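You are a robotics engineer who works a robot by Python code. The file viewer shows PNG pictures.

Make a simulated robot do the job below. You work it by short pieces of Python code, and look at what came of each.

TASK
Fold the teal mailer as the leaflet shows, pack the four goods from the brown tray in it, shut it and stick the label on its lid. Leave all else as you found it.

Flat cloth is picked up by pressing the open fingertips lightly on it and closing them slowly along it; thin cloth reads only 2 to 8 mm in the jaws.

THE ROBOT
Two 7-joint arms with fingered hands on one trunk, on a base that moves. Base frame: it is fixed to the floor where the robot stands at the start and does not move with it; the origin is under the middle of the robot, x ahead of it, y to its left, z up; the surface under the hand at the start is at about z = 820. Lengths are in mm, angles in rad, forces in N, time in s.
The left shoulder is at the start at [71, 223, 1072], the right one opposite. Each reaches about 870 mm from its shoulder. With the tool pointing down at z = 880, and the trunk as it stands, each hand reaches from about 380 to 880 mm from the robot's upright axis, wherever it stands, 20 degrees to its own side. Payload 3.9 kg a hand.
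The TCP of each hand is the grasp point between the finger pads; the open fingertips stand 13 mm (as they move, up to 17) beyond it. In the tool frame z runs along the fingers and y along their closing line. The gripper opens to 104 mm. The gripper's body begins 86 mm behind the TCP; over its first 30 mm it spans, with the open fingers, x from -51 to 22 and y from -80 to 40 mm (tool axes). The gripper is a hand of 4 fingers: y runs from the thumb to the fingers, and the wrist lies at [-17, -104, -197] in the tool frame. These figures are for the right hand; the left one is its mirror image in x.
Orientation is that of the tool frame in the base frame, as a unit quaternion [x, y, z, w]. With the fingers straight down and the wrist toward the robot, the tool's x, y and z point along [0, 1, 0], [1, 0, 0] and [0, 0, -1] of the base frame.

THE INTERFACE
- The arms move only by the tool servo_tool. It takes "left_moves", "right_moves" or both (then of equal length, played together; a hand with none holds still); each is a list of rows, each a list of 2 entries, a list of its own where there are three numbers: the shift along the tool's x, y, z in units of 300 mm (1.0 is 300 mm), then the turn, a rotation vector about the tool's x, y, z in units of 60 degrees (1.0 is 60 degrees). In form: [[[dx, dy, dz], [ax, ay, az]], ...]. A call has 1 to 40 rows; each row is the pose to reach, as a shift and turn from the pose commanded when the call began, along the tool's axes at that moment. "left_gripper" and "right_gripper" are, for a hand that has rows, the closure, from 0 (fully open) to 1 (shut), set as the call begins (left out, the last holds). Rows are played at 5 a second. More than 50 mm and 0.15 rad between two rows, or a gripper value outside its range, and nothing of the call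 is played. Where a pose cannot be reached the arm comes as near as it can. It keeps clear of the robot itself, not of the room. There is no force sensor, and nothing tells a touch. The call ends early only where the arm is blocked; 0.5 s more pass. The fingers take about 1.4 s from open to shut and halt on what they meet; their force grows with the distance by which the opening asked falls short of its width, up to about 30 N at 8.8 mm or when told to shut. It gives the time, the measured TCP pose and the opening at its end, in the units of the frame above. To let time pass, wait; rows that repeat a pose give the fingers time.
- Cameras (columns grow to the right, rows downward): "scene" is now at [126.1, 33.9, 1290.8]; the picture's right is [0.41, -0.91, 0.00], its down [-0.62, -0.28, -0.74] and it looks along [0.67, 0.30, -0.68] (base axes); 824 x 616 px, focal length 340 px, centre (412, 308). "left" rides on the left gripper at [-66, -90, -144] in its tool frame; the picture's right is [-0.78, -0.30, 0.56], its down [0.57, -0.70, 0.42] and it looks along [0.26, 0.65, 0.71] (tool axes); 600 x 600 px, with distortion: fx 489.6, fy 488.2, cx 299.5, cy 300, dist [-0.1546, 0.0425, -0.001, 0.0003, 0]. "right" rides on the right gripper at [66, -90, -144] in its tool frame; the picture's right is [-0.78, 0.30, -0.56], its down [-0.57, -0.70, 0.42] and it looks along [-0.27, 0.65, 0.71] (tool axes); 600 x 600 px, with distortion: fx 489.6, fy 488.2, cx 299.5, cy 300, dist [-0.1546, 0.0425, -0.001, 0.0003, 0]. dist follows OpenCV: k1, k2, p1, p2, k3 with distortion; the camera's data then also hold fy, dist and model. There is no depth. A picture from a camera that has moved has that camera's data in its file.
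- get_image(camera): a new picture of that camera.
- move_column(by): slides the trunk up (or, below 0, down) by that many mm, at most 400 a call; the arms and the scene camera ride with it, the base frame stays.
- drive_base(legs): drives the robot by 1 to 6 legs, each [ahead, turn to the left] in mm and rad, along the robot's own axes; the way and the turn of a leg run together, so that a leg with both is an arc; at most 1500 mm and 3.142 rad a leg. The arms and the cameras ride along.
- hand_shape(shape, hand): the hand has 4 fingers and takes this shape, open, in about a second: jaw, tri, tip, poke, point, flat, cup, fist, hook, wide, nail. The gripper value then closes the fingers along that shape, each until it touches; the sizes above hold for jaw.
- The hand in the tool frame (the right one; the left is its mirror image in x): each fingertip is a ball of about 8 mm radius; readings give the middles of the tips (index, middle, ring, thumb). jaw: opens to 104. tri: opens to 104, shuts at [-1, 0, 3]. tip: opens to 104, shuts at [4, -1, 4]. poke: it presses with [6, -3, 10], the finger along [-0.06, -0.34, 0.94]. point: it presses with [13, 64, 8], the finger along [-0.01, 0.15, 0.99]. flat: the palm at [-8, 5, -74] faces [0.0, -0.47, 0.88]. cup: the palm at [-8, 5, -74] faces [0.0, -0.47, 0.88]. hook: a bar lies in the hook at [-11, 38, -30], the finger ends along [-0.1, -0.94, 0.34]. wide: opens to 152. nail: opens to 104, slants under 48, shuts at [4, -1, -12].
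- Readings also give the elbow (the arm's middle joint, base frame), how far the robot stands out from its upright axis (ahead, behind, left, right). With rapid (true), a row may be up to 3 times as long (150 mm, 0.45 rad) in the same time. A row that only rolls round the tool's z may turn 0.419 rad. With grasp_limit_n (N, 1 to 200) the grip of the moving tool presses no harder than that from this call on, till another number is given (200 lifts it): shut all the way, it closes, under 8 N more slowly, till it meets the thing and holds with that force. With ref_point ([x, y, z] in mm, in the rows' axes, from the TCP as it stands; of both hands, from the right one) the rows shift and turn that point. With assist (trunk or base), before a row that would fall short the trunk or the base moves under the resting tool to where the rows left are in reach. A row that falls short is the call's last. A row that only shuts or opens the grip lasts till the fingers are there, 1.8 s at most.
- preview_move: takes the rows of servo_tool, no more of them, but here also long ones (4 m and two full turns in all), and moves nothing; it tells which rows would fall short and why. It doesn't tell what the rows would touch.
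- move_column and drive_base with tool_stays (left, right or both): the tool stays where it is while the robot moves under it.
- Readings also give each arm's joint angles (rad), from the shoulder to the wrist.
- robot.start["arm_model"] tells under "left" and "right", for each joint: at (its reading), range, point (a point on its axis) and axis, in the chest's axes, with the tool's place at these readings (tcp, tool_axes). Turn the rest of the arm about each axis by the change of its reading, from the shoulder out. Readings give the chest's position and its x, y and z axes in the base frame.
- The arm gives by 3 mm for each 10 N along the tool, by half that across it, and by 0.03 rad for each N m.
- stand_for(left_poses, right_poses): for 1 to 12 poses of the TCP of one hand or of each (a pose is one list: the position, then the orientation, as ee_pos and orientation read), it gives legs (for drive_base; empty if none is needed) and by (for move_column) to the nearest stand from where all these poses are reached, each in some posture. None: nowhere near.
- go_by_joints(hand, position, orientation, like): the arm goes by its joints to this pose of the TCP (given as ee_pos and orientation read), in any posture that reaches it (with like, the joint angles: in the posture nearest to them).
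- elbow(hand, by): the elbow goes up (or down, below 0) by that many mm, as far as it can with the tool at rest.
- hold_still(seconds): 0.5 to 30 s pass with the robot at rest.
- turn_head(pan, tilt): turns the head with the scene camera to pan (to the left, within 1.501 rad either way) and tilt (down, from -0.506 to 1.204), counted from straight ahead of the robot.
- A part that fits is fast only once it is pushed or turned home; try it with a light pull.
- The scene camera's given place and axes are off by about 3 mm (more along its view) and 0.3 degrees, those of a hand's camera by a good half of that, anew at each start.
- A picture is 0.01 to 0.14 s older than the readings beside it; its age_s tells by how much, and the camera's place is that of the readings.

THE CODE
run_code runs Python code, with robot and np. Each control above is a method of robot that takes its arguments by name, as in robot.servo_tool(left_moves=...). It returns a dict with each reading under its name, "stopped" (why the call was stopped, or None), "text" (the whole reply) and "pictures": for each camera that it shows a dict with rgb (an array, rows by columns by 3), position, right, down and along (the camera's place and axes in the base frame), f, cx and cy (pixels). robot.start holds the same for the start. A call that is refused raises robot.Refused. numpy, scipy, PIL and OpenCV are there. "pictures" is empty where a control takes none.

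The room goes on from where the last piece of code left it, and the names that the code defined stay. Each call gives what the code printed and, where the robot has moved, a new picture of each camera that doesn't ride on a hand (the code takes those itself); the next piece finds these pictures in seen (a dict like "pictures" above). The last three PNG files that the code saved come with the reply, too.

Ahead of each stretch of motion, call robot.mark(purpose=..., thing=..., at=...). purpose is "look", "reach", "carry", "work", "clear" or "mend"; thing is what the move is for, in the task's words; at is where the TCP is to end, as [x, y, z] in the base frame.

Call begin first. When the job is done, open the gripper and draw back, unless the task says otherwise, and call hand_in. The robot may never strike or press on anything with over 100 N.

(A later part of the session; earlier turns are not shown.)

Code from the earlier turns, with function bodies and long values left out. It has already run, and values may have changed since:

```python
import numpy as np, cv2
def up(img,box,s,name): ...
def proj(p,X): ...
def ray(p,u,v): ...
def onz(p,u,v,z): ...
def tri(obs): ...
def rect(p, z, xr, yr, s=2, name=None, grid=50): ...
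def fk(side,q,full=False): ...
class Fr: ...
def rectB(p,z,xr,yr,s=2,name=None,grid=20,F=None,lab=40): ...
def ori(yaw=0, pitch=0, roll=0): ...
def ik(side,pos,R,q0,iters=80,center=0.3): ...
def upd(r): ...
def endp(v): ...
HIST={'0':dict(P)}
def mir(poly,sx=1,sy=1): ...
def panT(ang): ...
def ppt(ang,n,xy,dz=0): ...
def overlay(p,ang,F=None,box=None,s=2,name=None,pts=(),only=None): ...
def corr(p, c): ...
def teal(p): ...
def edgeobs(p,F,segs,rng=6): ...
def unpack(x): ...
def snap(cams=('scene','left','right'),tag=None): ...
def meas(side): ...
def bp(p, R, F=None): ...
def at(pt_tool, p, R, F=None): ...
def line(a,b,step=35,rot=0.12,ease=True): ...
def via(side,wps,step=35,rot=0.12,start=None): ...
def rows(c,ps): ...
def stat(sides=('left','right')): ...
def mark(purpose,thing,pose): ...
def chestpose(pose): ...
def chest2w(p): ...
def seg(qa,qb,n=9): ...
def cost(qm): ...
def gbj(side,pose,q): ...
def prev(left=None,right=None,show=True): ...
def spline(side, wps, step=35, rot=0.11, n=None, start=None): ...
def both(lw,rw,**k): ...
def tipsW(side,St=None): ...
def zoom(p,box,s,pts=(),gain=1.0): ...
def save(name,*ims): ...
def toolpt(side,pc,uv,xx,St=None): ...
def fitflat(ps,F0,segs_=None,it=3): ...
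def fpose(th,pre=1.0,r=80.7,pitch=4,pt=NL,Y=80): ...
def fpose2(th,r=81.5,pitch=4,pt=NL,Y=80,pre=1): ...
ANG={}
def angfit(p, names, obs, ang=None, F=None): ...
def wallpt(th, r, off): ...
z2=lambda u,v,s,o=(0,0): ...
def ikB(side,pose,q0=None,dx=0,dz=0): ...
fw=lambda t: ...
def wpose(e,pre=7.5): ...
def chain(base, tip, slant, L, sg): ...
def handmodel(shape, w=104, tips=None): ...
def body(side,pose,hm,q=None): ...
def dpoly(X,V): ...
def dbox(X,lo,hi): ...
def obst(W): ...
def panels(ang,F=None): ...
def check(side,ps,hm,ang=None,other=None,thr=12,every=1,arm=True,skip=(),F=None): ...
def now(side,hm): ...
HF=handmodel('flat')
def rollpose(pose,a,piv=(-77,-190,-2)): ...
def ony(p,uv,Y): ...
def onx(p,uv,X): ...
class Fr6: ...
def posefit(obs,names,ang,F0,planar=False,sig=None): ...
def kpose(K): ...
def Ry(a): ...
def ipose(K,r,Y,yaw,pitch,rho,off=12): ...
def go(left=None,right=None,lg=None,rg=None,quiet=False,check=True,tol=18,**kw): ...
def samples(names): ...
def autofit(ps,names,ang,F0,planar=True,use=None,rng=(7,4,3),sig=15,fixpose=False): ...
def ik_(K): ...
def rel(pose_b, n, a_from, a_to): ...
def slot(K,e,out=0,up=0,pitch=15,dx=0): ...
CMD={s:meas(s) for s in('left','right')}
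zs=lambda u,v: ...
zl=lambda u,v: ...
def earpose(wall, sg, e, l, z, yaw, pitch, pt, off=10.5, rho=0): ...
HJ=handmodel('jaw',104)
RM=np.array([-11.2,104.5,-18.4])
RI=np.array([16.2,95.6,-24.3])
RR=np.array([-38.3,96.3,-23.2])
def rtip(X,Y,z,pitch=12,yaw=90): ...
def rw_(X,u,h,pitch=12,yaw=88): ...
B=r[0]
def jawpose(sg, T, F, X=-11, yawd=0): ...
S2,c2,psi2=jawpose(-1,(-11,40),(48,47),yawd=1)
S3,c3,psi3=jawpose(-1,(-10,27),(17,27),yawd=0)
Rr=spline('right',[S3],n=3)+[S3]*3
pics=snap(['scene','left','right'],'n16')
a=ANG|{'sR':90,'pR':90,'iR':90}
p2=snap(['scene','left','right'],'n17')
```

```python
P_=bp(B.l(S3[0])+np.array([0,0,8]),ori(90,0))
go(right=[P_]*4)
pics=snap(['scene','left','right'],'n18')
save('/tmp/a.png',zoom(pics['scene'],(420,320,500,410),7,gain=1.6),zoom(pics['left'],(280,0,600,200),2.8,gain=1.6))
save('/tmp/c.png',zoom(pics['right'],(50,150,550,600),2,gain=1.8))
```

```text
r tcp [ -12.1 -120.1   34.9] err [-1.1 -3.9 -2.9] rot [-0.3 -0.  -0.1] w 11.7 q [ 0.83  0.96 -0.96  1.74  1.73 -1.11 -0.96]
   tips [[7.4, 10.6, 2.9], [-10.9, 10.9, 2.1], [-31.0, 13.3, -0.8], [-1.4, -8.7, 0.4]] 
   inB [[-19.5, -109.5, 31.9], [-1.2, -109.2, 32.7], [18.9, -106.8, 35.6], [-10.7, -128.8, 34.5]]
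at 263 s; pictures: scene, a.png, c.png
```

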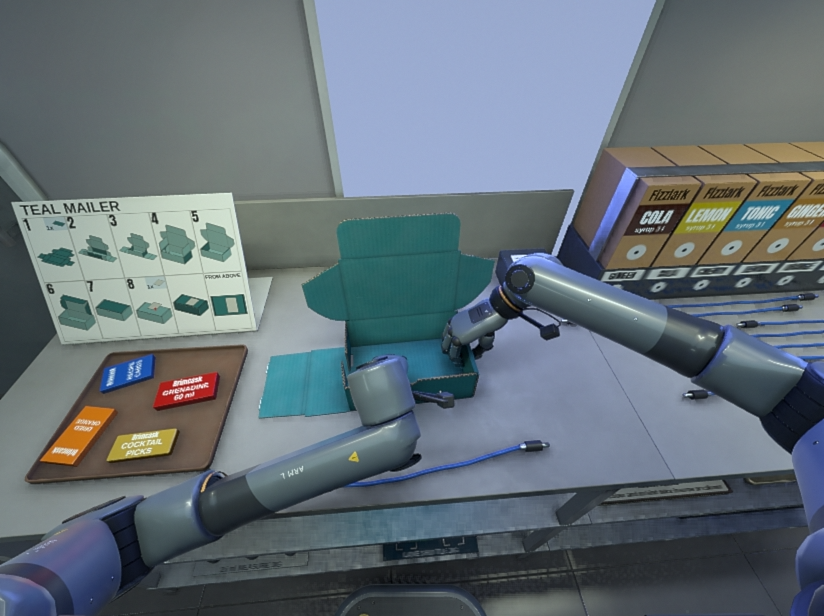

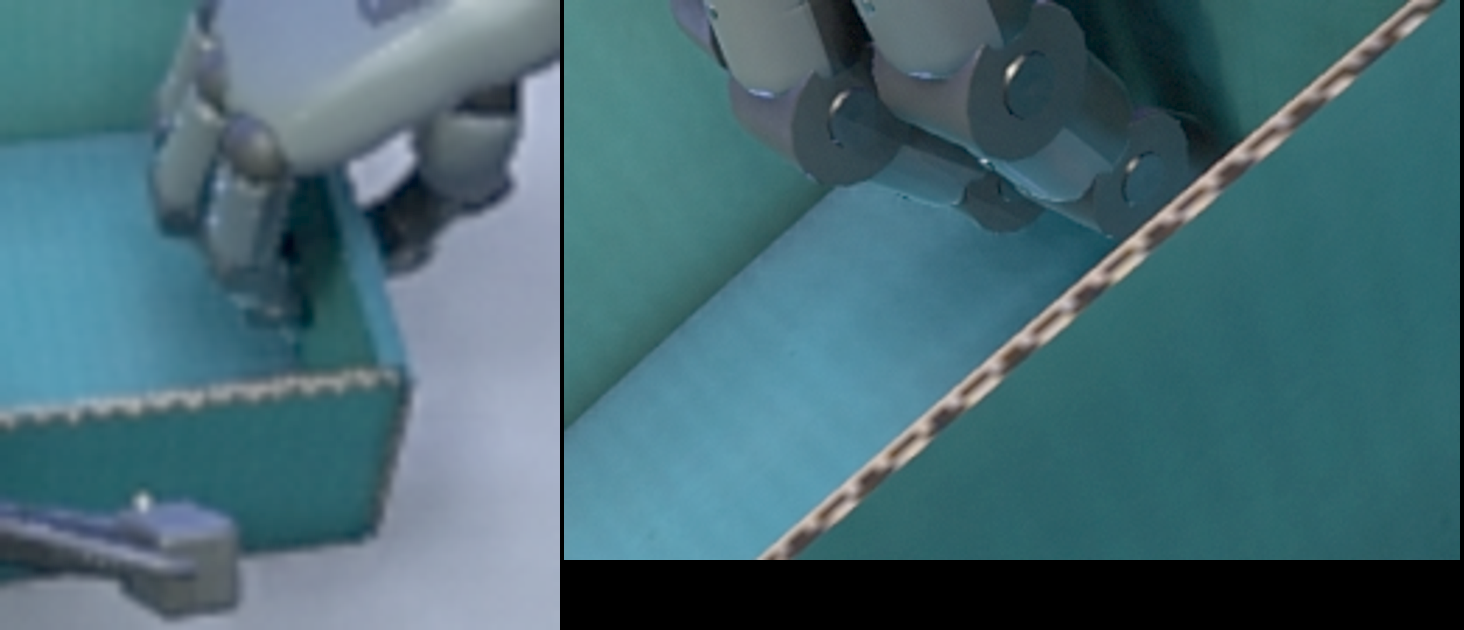

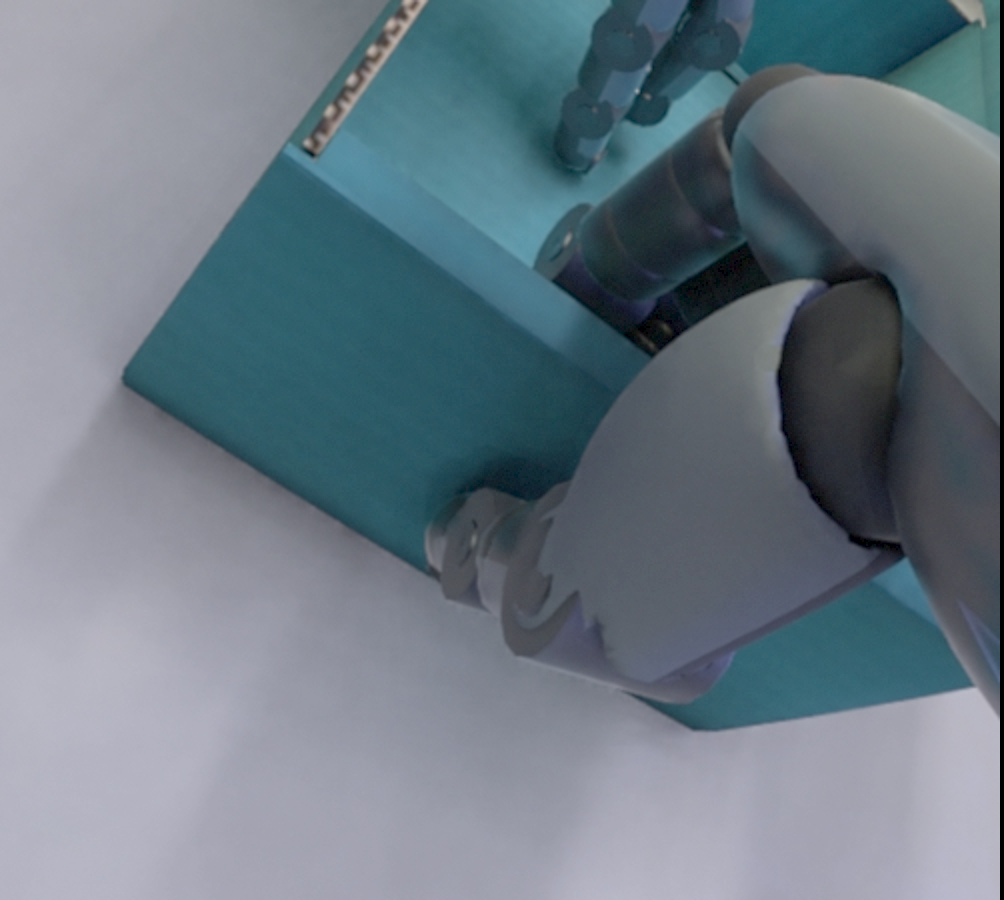

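```python
P_=bp((-11,-118.5,30.5),ori(90,0))
go(right=[P_]*2)
P2_=bp((-11,-116,40),ori(90,0))
mark('clear','teal mailer right inner panel',P2_)
go(right=[bp((-11,-117,34),ori(90,0)),P2_,P2_],rg=0.45)
pics=snap(['scene','left','right'],'n19')
save('/tmp/a.png',zoom(pics['scene'],(420,320,500,410),7,gain=1.6),zoom(pics['left'],(280,0,600,200),2.8,gain=1.6))
save('/tmp/c.png',zoom(pics['right'],(50,150,550,600),2,gain=1.8))
```

```text
r tcp [ -11.8 -120.1   34.4] err [-0.8 -1.6  3.9] rot [-0.1 -0.5  0. ] w 11.6 q [ 0.82  0.96 -0.95  1.74  1.74 -1.11 -0.97]
   tips [[7.4, 10.6, 2.9], [-10.9, 10.9, 2.1], [-31.3, 12.3, -1.5], [-1.4, -8.7, 0.4]] 
   inB [[-19.2, -109.5, 31.4], [-0.9, -109.2, 32.3], [19.5, -107.8, 36.1], [-10.4, -128.8, 34.0]]
r tcp [ -10.9 -117.7   39.4] err [ 0.1 -1.7 -0.6] rot [-0.1 -0.4  0. ] w 57.2 q [ 0.83  0.96 -0.95  1.75  1.74 -1.11 -0.96]
   tips [[9.6, 35.9, 4.0], [-11.1, 37.0, 4.5], [-33.2, 36.2, 0.2], [-0.3, -38.2, 3.1]] 
   inB [[-20.5, -81.8, 35.2], [0.2, -80.7, 34.9], [22.3, -81.5, 39.3], [-10.5, -155.9, 36.3]]
at 269 s; pictures: scene, a.png, c.png
```

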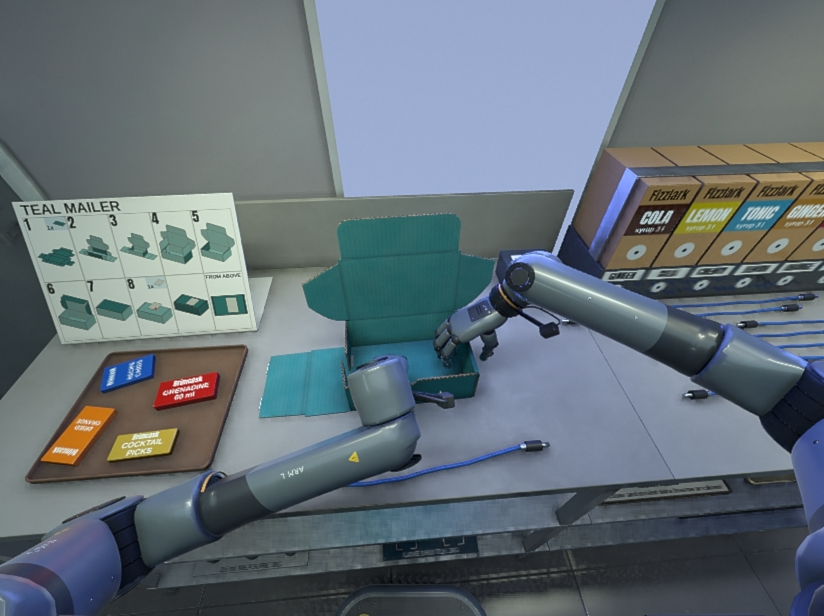

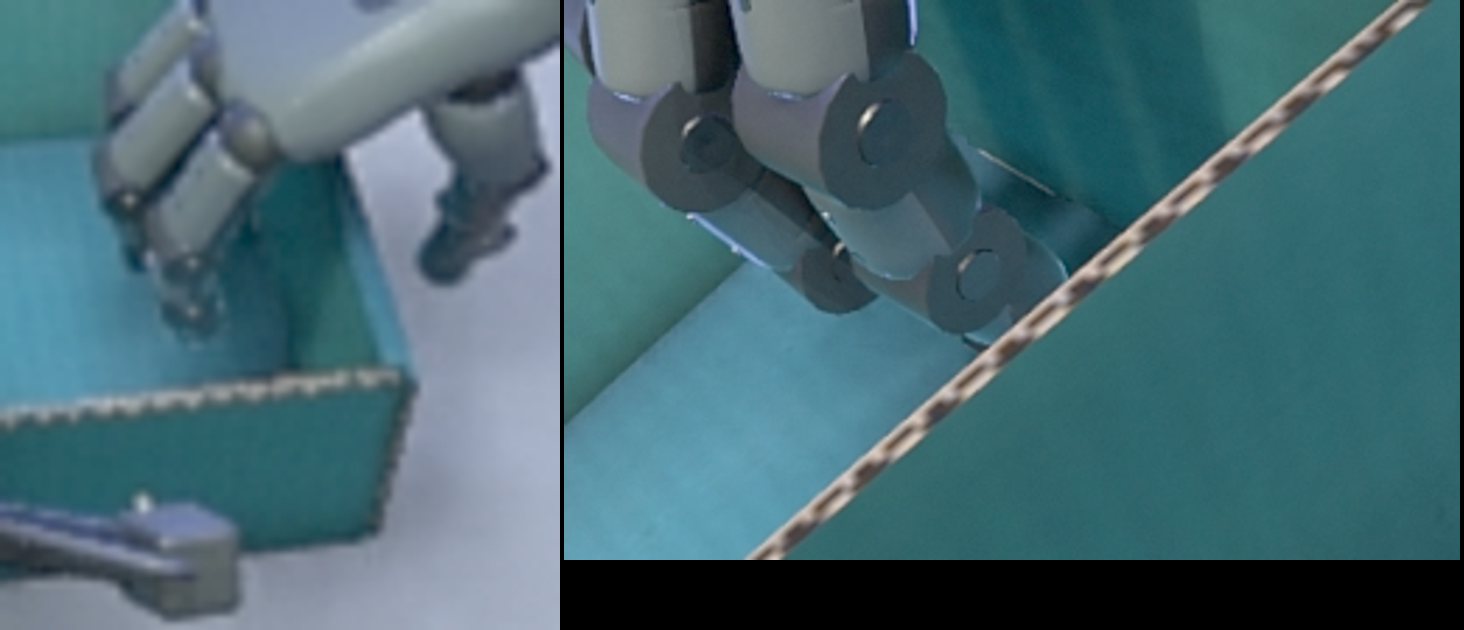

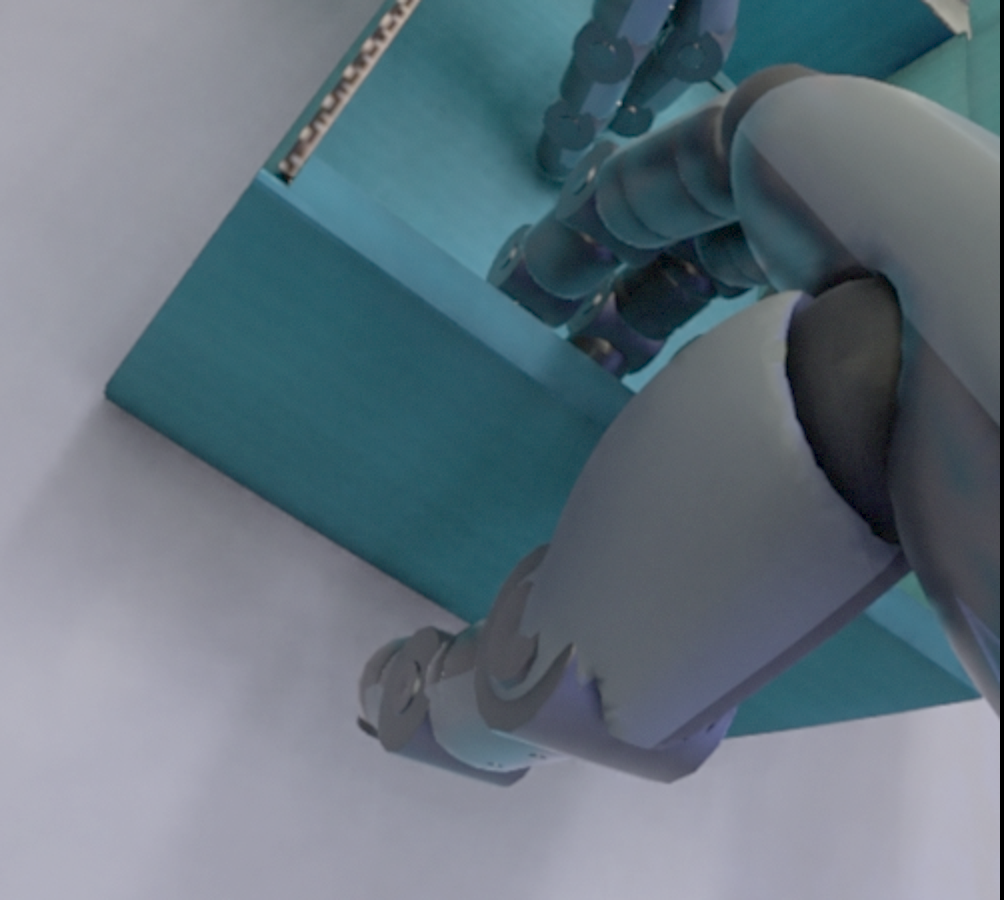

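```python
pl=pics['left']
for uv in [z2(979-564,149,2.8,(280,0)),z2(1056-564,195,2.8,(280,0))]:
    for z in (0,1.5,3): print(z,np.round(B.l(onz(pl,uv[0],uv[1],B.o[2]+z)),1))
slot=[B.w(np.array([x,y,0.5])) for x in (25,57,-25,-57) for y in (-112,-116.5)]
save('/tmp/a.png',zoom(pl,(400,30,500,110),10,pts=slot,gain=2.2))
save('/tmp/b.png',zoom(pics['scene'],(430,320,490,400),12,pts=slot,gain=1.8))
```

```text
0 [  57.4 -113.1    0. ]
1.5 [  55.4 -112.4    1.5]
3 [  53.4 -111.7    3. ]
0 [  33.  -113.1    0. ]
1.5 [  31.2 -112.3    1.5]
3 [  29.4 -111.6    3. ]
at 269 s; pictures: a.png, b.png
```

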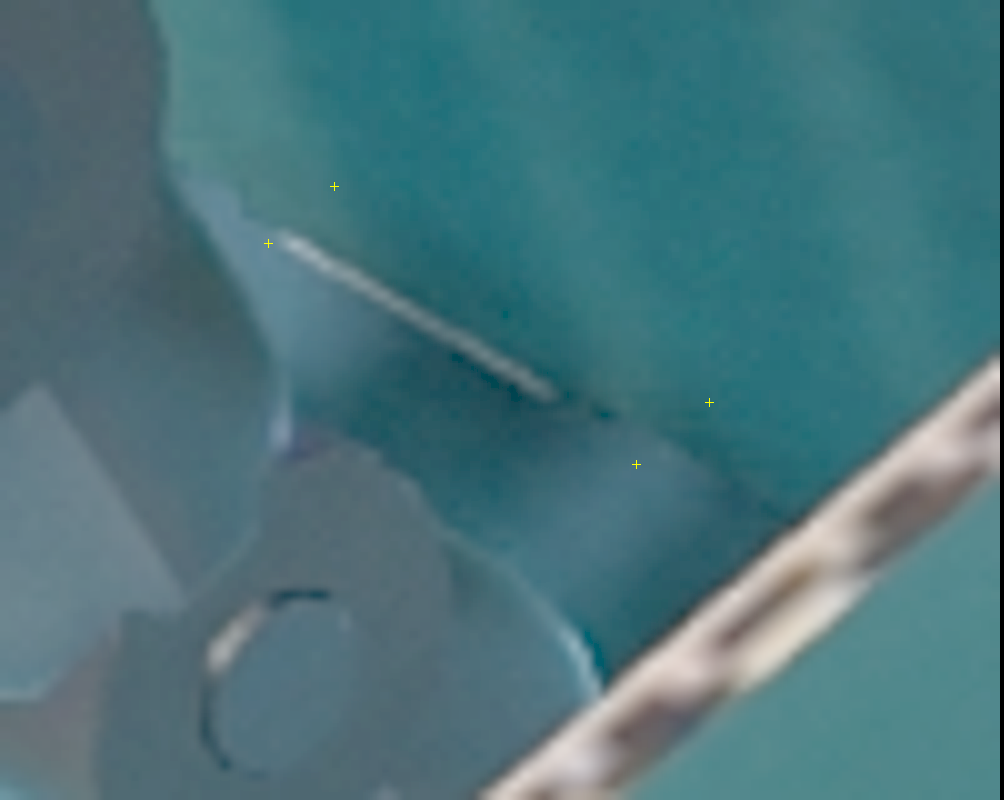

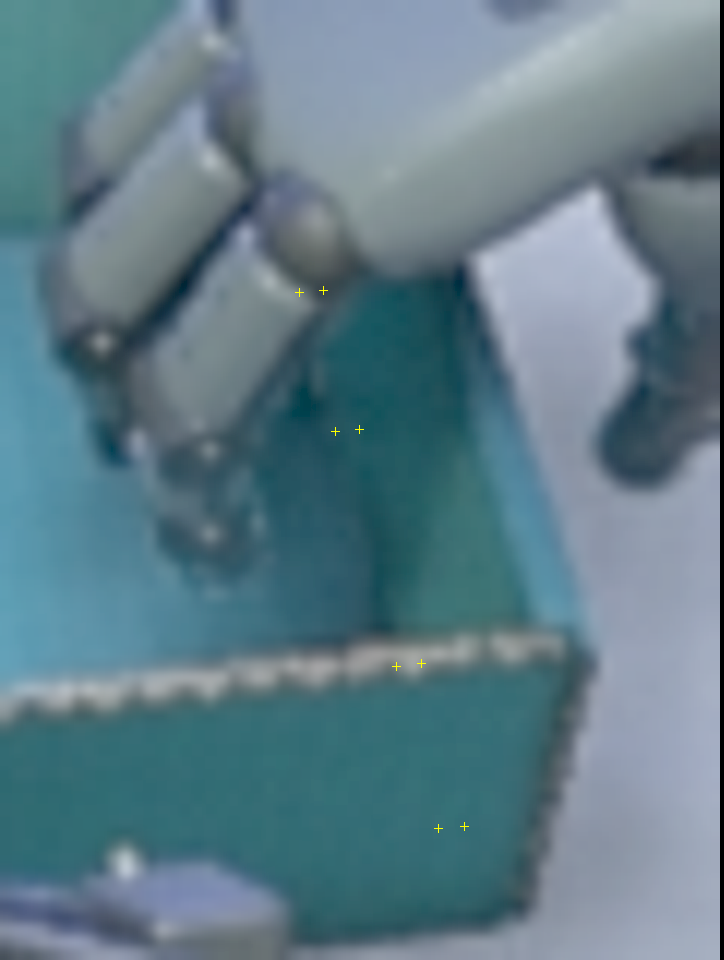

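```python
h=HIST['n13']
save('/tmp/a.png',zoom(h['scene'],(290,240,370,330),9,gain=1.3),zoom(h['right'],(440,20,600,200),4.5,gain=1.5))
h2=HIST['n6']
save('/tmp/b.png',zoom(h2['scene'],(300,240,380,330),9,gain=1.3),zoom(h2['right'],(440,0,600,180),4.5,gain=1.5))
```

```text
at 269 s; pictures: a.png, b.png
```

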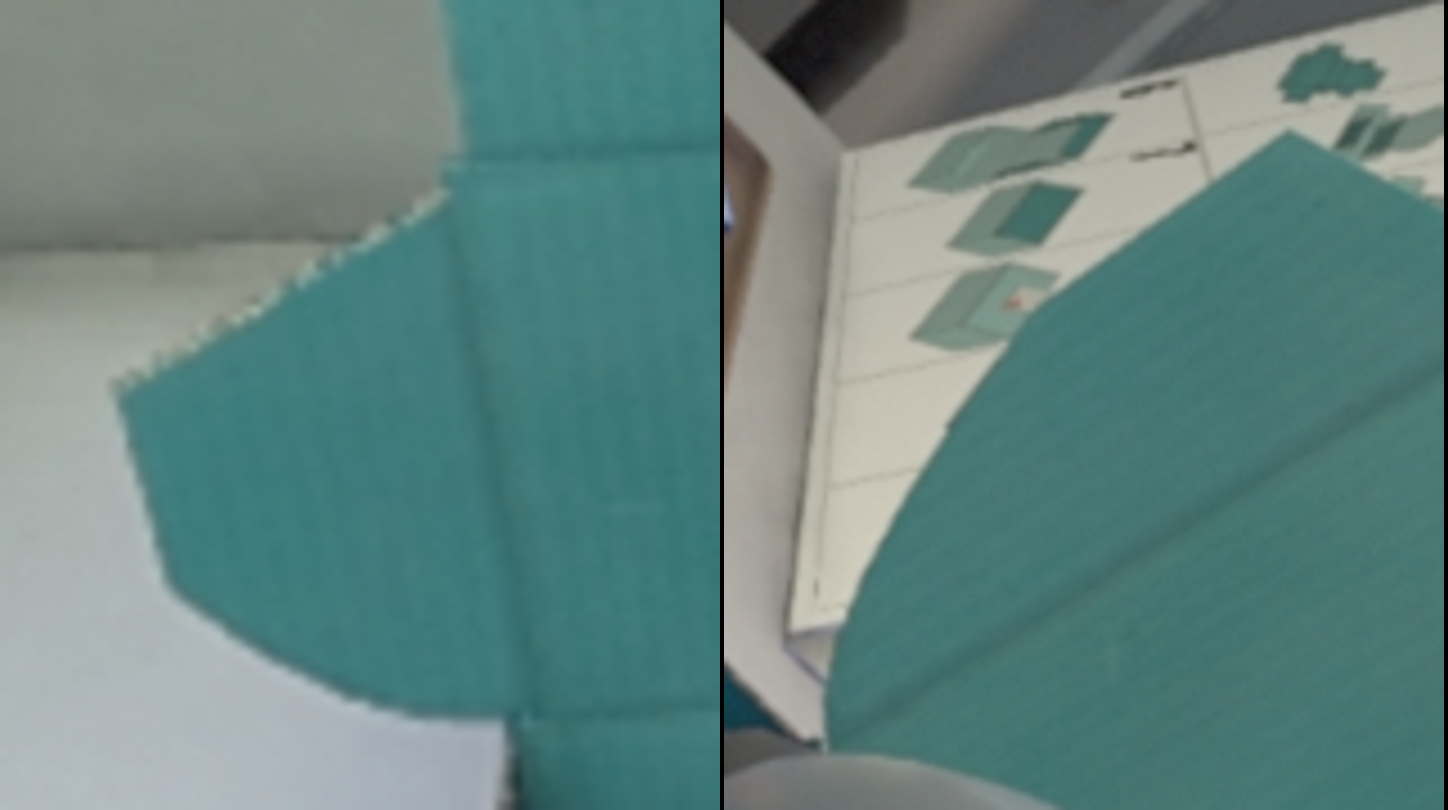

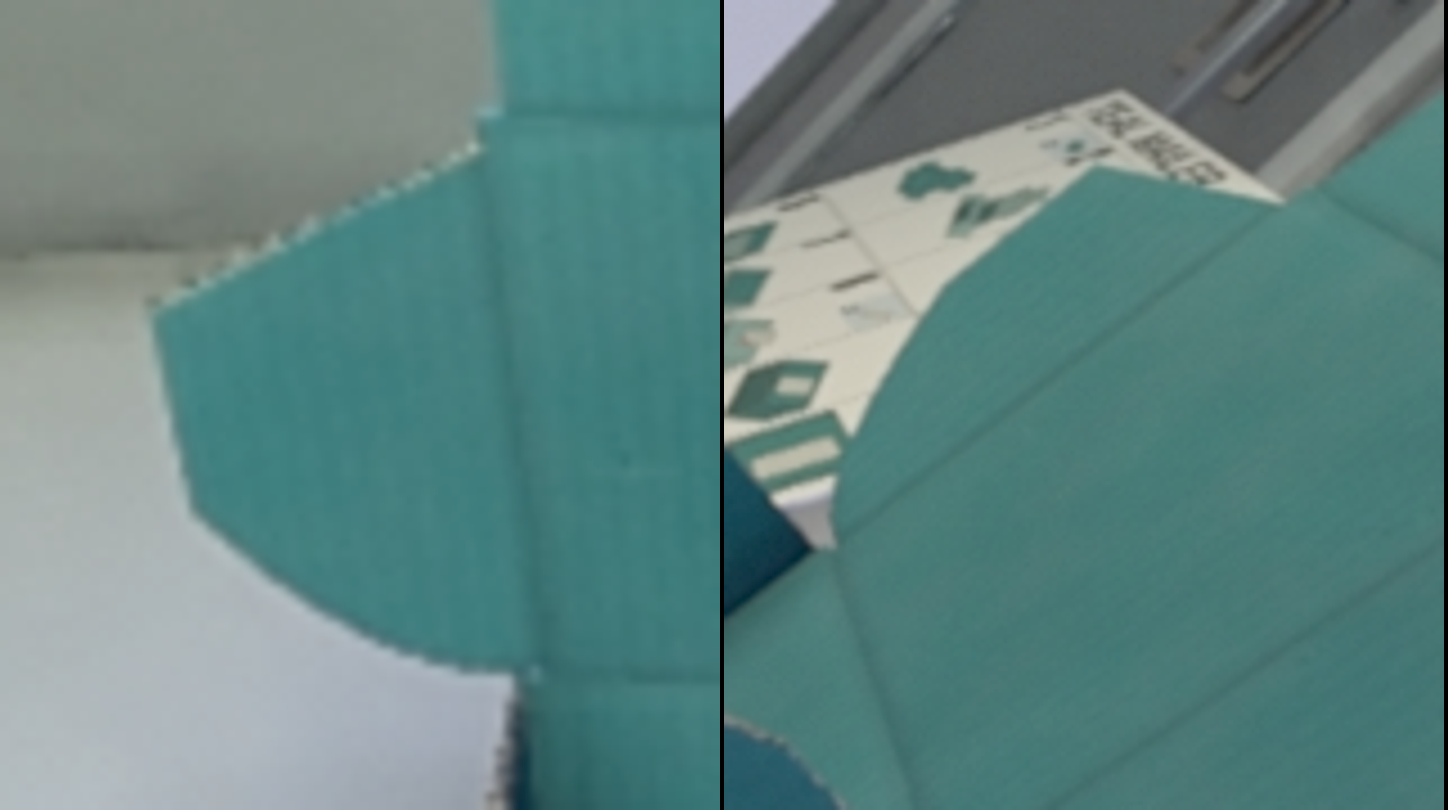

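```python
h=HIST['n13']
for us,ur in [((120,398),(1287-724,130)),((170,588),(1027-724,318)),((522,716),(826-724,745))]:
    t=tri([(h['scene'],)+tuple(z2(*us,9,(290,240))),(h['right'],)+tuple(z2(*ur,4.5,(440,20)))]); print(np.round(B.l(t[0]),1),np.round(t[1],1).tolist())
a=ANG|{'sR':90,'pR':90,'iR':90,'K':88,'eFR':90,'eKR':90}
r=autofit([pics['scene'],pics['left'],pics['right']],['K','lid','wL'],a,B,planar=True)
save('/tmp/a.png',overlay(pics['scene'],r[1],r[0],box=(230,190,610,460),s=3))
print(np.round(ppt(r[1],'wL',(276,181.5))),np.round(ppt(r[1],'wL',(222.4,181.5))),np.round(ppt(r[1],'wL',(189.6,160.6))))
```

```text
[ 70.7 177.8 198.8] [[0.0, -0.4], [-0.9, -0.0]]
[ 68.4 179.2 145.5] [[0.0, 0.6], [1.4, 0.1]]
[ 84.4 114.7  82. ] [[-0.0, -0.0], [-0.1, -0.0]]
pose [1.7 0.4 0.4] {'K': (83.3, 12), 'lid': (5.4, 1), 'wL': (22.0, 42)} n [216, 55, 57] med 0.32
[ 62. 176. 199.] [ 61. 176. 145.] [ 68. 157. 113.]
at 269 s; pictures: a.png
```

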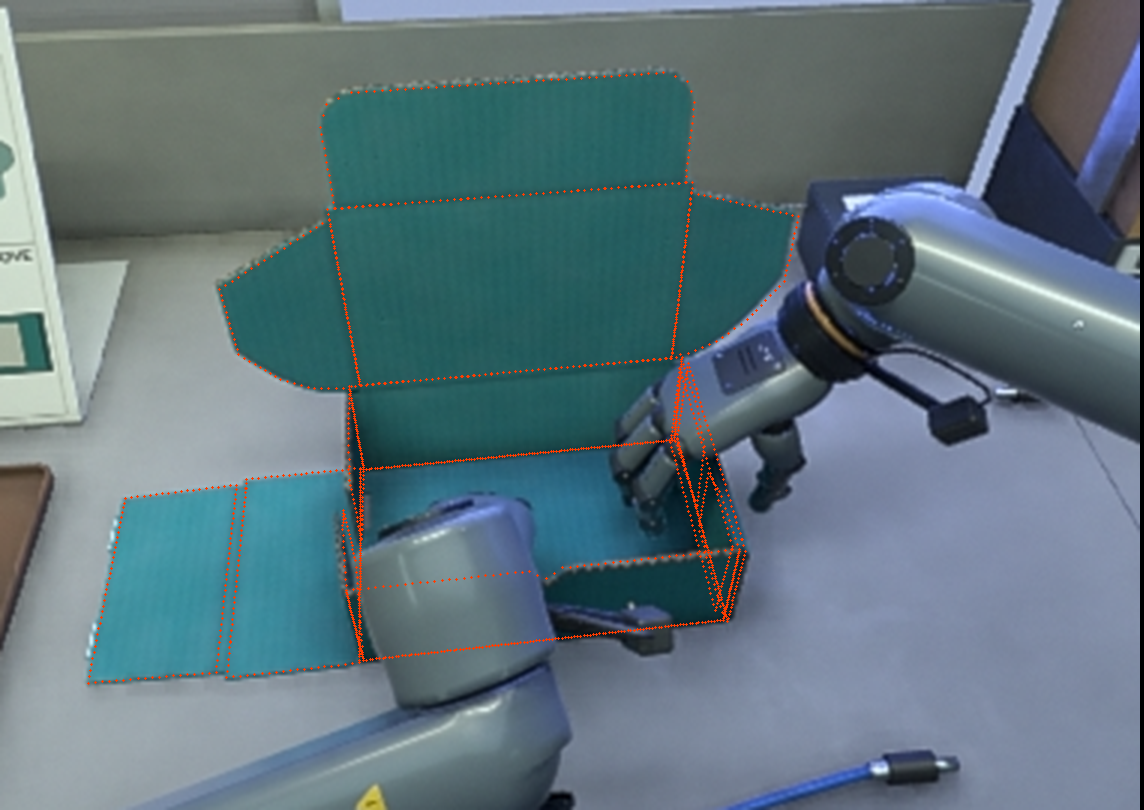

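```python
ANG.update({'sR':90,'pR':90,'iR':90,'K':87,'eFR':90,'eKR':90,'wL':18,'lid':0})
LM=RM*np.array([-1,1,1]);LR=RR*np.array([-1,1,1]);LI=RI*np.array([-1,1,1])
gR=bp((-32,-119.3,46),ori(90,0))
wing0=at(LR,(42,166,168),ori(-70,15)); wing1=at(LR,(122,166,165),ori(-70,15))
print(np.round(B.l(wing0[0])))
Ll=spline('left',[bp((-72,28,45),ori(-5,-3)),bp((-70,45,108),ori(-12,0)),bp((-55,150,135),ori(-48,8)),wing0],step=40,rot=0.13)
Rr=spline('right',[gR],n=3); Rr+= [gR]*(len(Ll)-3)
check('left',Ll[1:],HJ,ang=ANG,thr=12,other=now('right',HJ))
push=spline('left',[wing1],start=wing0,n=4)
check('left',[wing0],HF,ang=ANG,thr=15); check('left',push,HF,ang=ANG|{'wL':-15,'lid':-14},thr=15)
prev(Ll+push,Rr+[gR]*4)
```

```text
[-24. 235. 121.]
left jm 0.0 {}
left jm 0.35 {}
left jm 0.41 {'wL': (-7, 'r2', 3)}
every row is in reach
at 271 s; pictures: scene
```

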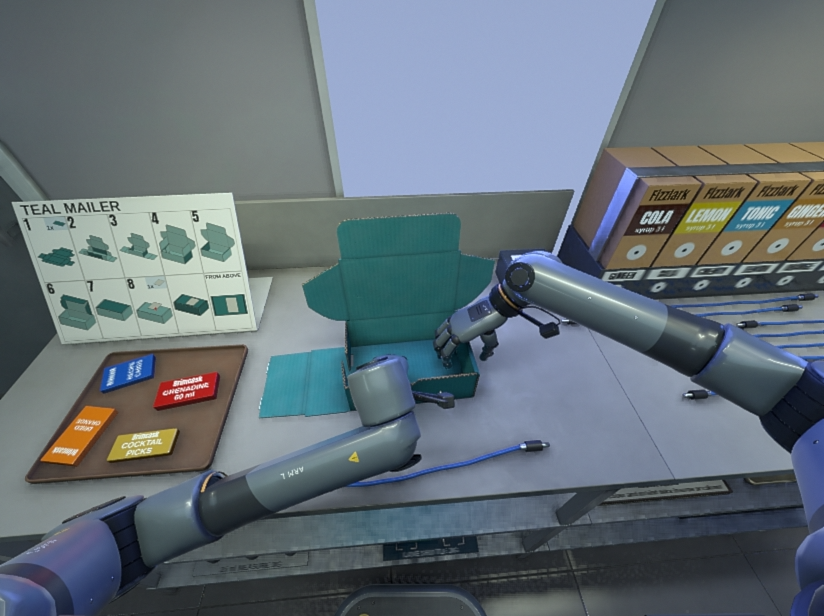

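```python
gRp=bp((-32,-119.3,42),ori(90,0))
Ll=[CMD['left']]+Ll
Rr=[bp((-28,-118.7,45),ori(90,0))]+[gR]*7; Rr+=[gRp]*(len(Ll)-8)
mark('reach','teal mailer left lid wing',wing0)
go(left=Ll,right=Rr,rg=1.0)
upd(robot.hand_shape(shape='flat',hand='left')); stat()
pics=snap(['scene','left','right'],'n20')
r=autofit([pics['scene'],pics['left'],pics['right']],['K','lid','wL','eFL','eKL'],ANG,B,planar=True)
save('/tmp/a.png',overlay(pics['scene'],r[1],r[0],box=(230,190,610,460),s=3))
save('/tmp/b.png',overlay(pics['left'],r[1],r[0],s=1.5),overlay(pics['right'],r[1],r[0],s=1.5))
```

```text
l tcp [-25.4 235.4 121.5] err [-1.6  0.8  0.8] rot [-0.2 -0.1 -0.2] w 96.4 q [-0.06  0.82  0.12  2.19  1.51 -1.29 -0.67]
   tips [[-12.3, 58.9, 3.5], [11.1, 59.7, 4.0], [35.2, 59.9, 1.0], [0.1, -60.4, 0.8]] 
   inB [[-17.4, 176.9, 133.6], [4.9, 184.0, 133.3], [27.4, 192.7, 136.3], [-44.9, 290.1, 104.8]]
r tcp [ -29.8 -121.8   41.7] err [ 2.2 -2.5 -0.3] rot [ 0.1 -0.1  0. ] w 2.6 q [ 0.78  1.02 -0.94  1.84  1.73 -1.09 -0.93]
   tips [[7.1, 8.6, 3.7], [-11.4, 7.9, 4.5], [-29.6, 9.0, -1.4], [-1.2, -12.1, 2.1]] 
   inB [[-36.9, -113.2, 38.0], [-18.4, -113.9, 37.2], [-0.2, -112.8, 43.1], [-28.6, -133.9, 39.5]]
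l tcp [-25.8 235.2 121.4] err [-2.   0.5  0.7] rot [-0.   0.1 -0.1] w 96.3 q [-0.06  0.82  0.12  2.19  1.51 -1.29 -0.66]
   tips [[-15.8, 93.8, -21.2], [10.9, 100.9, -13.9], [38.2, 95.0, -21.1], [-49.6, 51.5, -44.0]] 
   inB [[-11.6, 149.8, 166.2], [16.4, 150.6, 160.9], [39.6, 167.0, 166.3], [-59.3, 182.3, 177.3]]
r tcp [ -29.8 -121.7   41.7] err [ 2.2 -2.4 -0.3] rot [ 0.  -0.1  0. ] w 2.6 q [ 0.79  1.02 -0.94  1.84  1.73 -1.09 -0.93]
   tips [[7.1, 8.6, 3.7], [-11.4, 7.9, 4.5], [-29.6, 9.0, -1.4], [-1.2, -12.1, 2.1]] 
   inB [[-36.9, -113.1, 37.9], [-18.4, -113.8, 37.2], [-0.2, -112.7, 43.1], [-28.6, -133.8, 39.6]]
pose [ 1.4 -5.1  0.5] {'K': (85.3, 18), 'lid': (2.5, 7), 'wL': (19.8, 42), 'eFL': (85.4, 6), 'eKL': (92.3, 33)} n [289, 260, 157] med 0.41
at 276 s; pictures: scene, a.png, b.png
```

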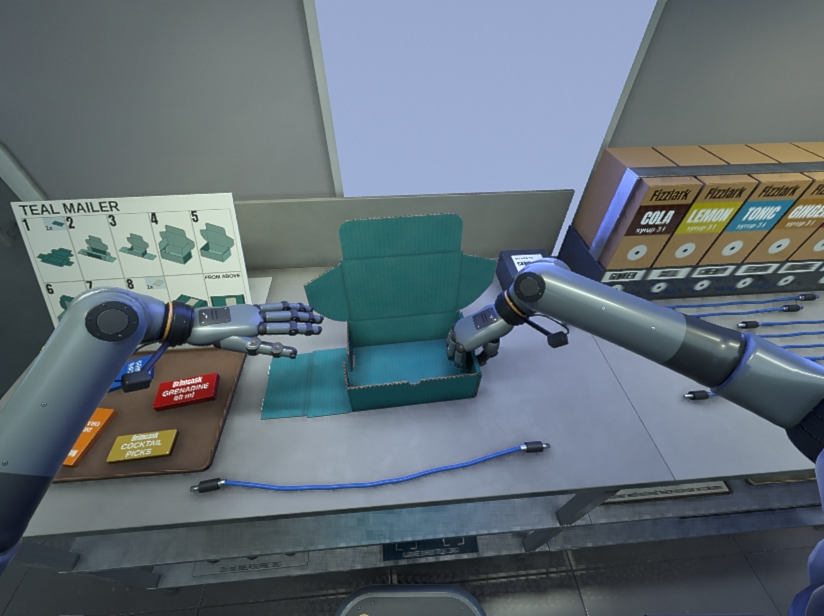

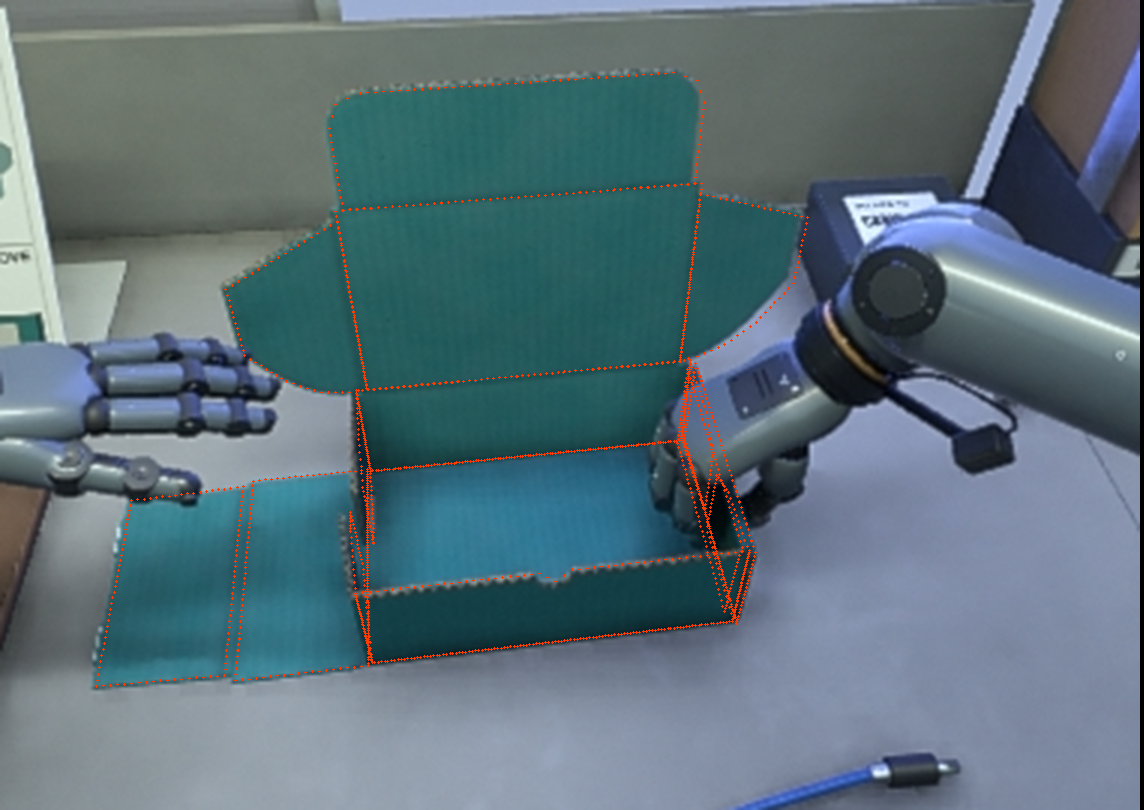

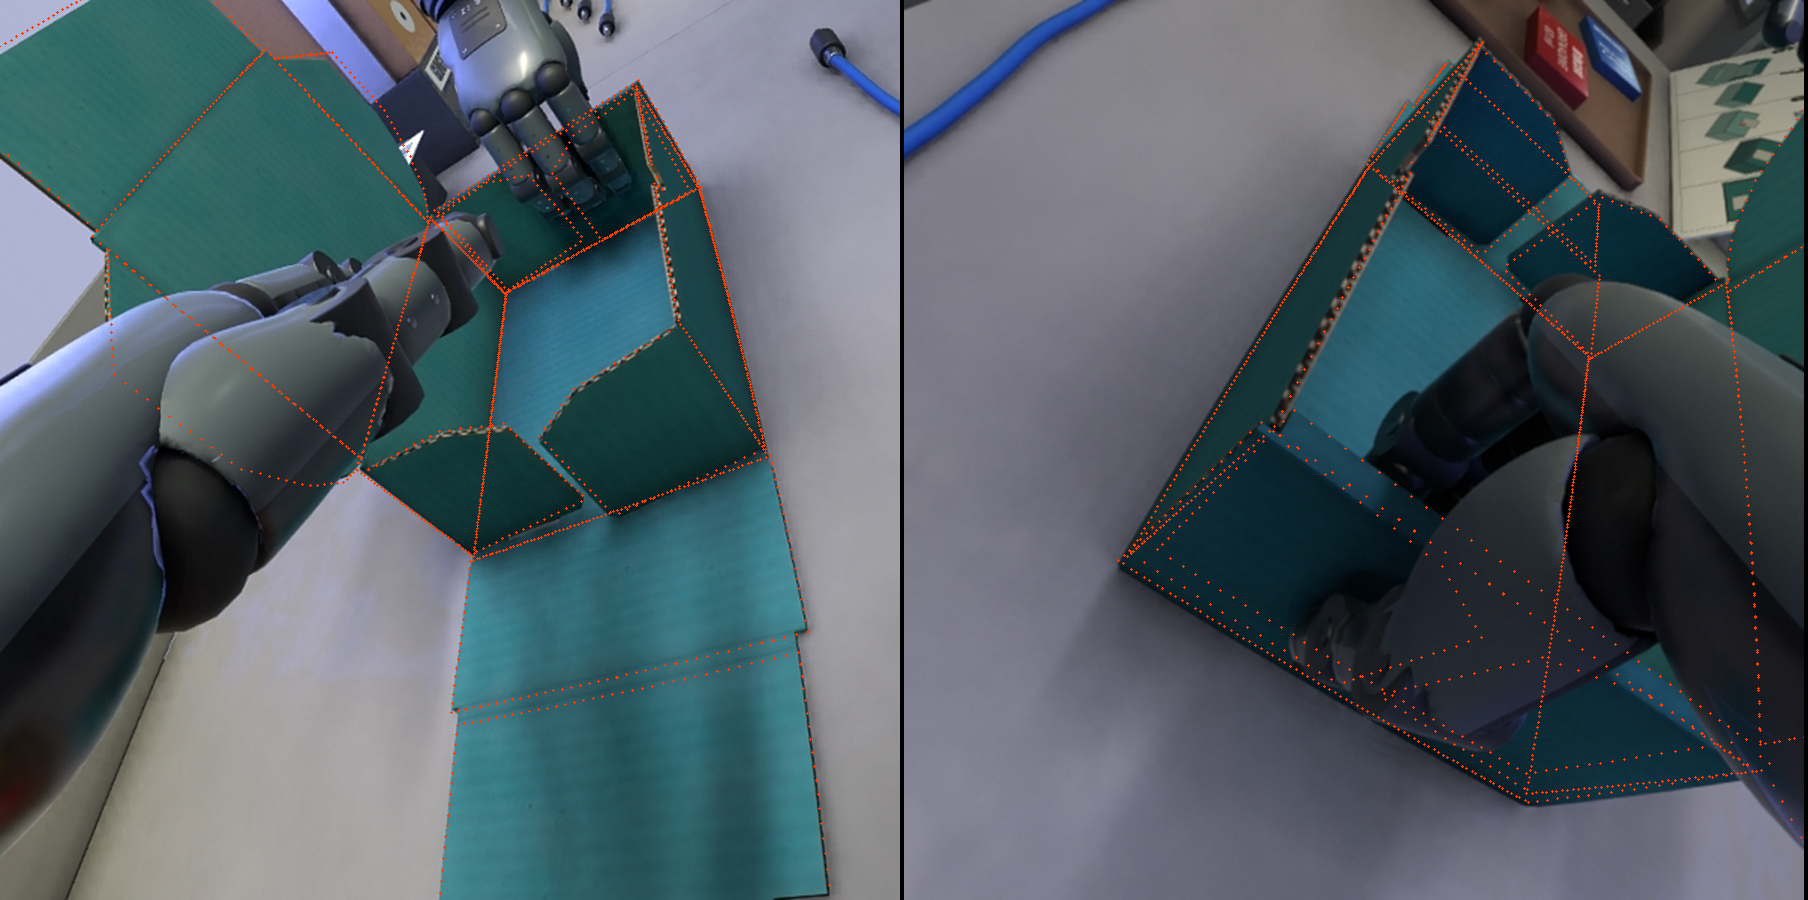

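```python
B=r[0]; ANG.update({'K':86,'lid':2,'wL':19,'eFL':85,'eKL':92})
gRp=(CMD['right'][0]+np.array([0,0,-4.5]),CMD['right'][1])
wing1=at(LR,(124,168,163),ori(-70,15)); wing2=at(LR,(52,186,165),ori(-74,14))
push=spline('left',[wing1],n=4)
mark('work','teal mailer left lid wing',wing1)
go(left=push,right=[gRp]*4)
pics=snap(['scene','left','right'],'n21')
r=autofit([pics['scene'],pics['left'],pics['right']],['K','lid','wL'],ANG|{'lid':-12,'wL':-8,'K':84},B,planar=True)
save('/tmp/a.png',overlay(pics['scene'],r[1],r[0],box=(230,190,610,460),s=3))
save('/tmp/b.png',overlay(pics['left'],r[1],r[0],s=1.5),overlay(pics['right'],r[1],r[0],s=1.5))
```

```text
l tcp [ 56.2 235.6 117.4] err [-2.  -1.1  1.7] rot [-0.1  0.2 -0.6] w 96.3 q [ 0.23  0.8  -0.02  1.88  1.5  -1.3  -0.73]
   tips [[-16.5, 94.8, -23.4], [11.1, 106.5, -18.9], [38.6, 96.6, -23.7], [-39.5, 56.5, -47.2]] 
   inB [[69.3, 149.5, 164.6], [99.4, 146.9, 163.1], [121.8, 166.2, 165.1], [33.3, 182.6, 177.7]]
r tcp [ -31.9 -115.6   40.9] err [ 2.6 -1.7  3.4] rot [ 0.1 -0.3 -0.1] w 2.8 q [ 0.78  1.02 -0.94  1.84  1.73 -1.09 -0.93]
   tips [[7.1, 8.6, 3.7], [-10.7, 7.6, 4.2], [-29.8, 8.0, -1.3], [-0.5, -11.6, 2.3]] 
   inB [[-38.9, -106.9, 37.1], [-21.1, -108.1, 36.7], [-2.0, -107.9, 42.4], [-31.5, -127.2, 38.5]]
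pose [ 7.  -1.5 -3.1] {'K': (85.4, 23), 'lid': (-5.9, 3), 'wL': (-12.2, 42)} n [273, 209, 170] med 0.38
at 277 s; pictures: scene, a.png, b.png
```

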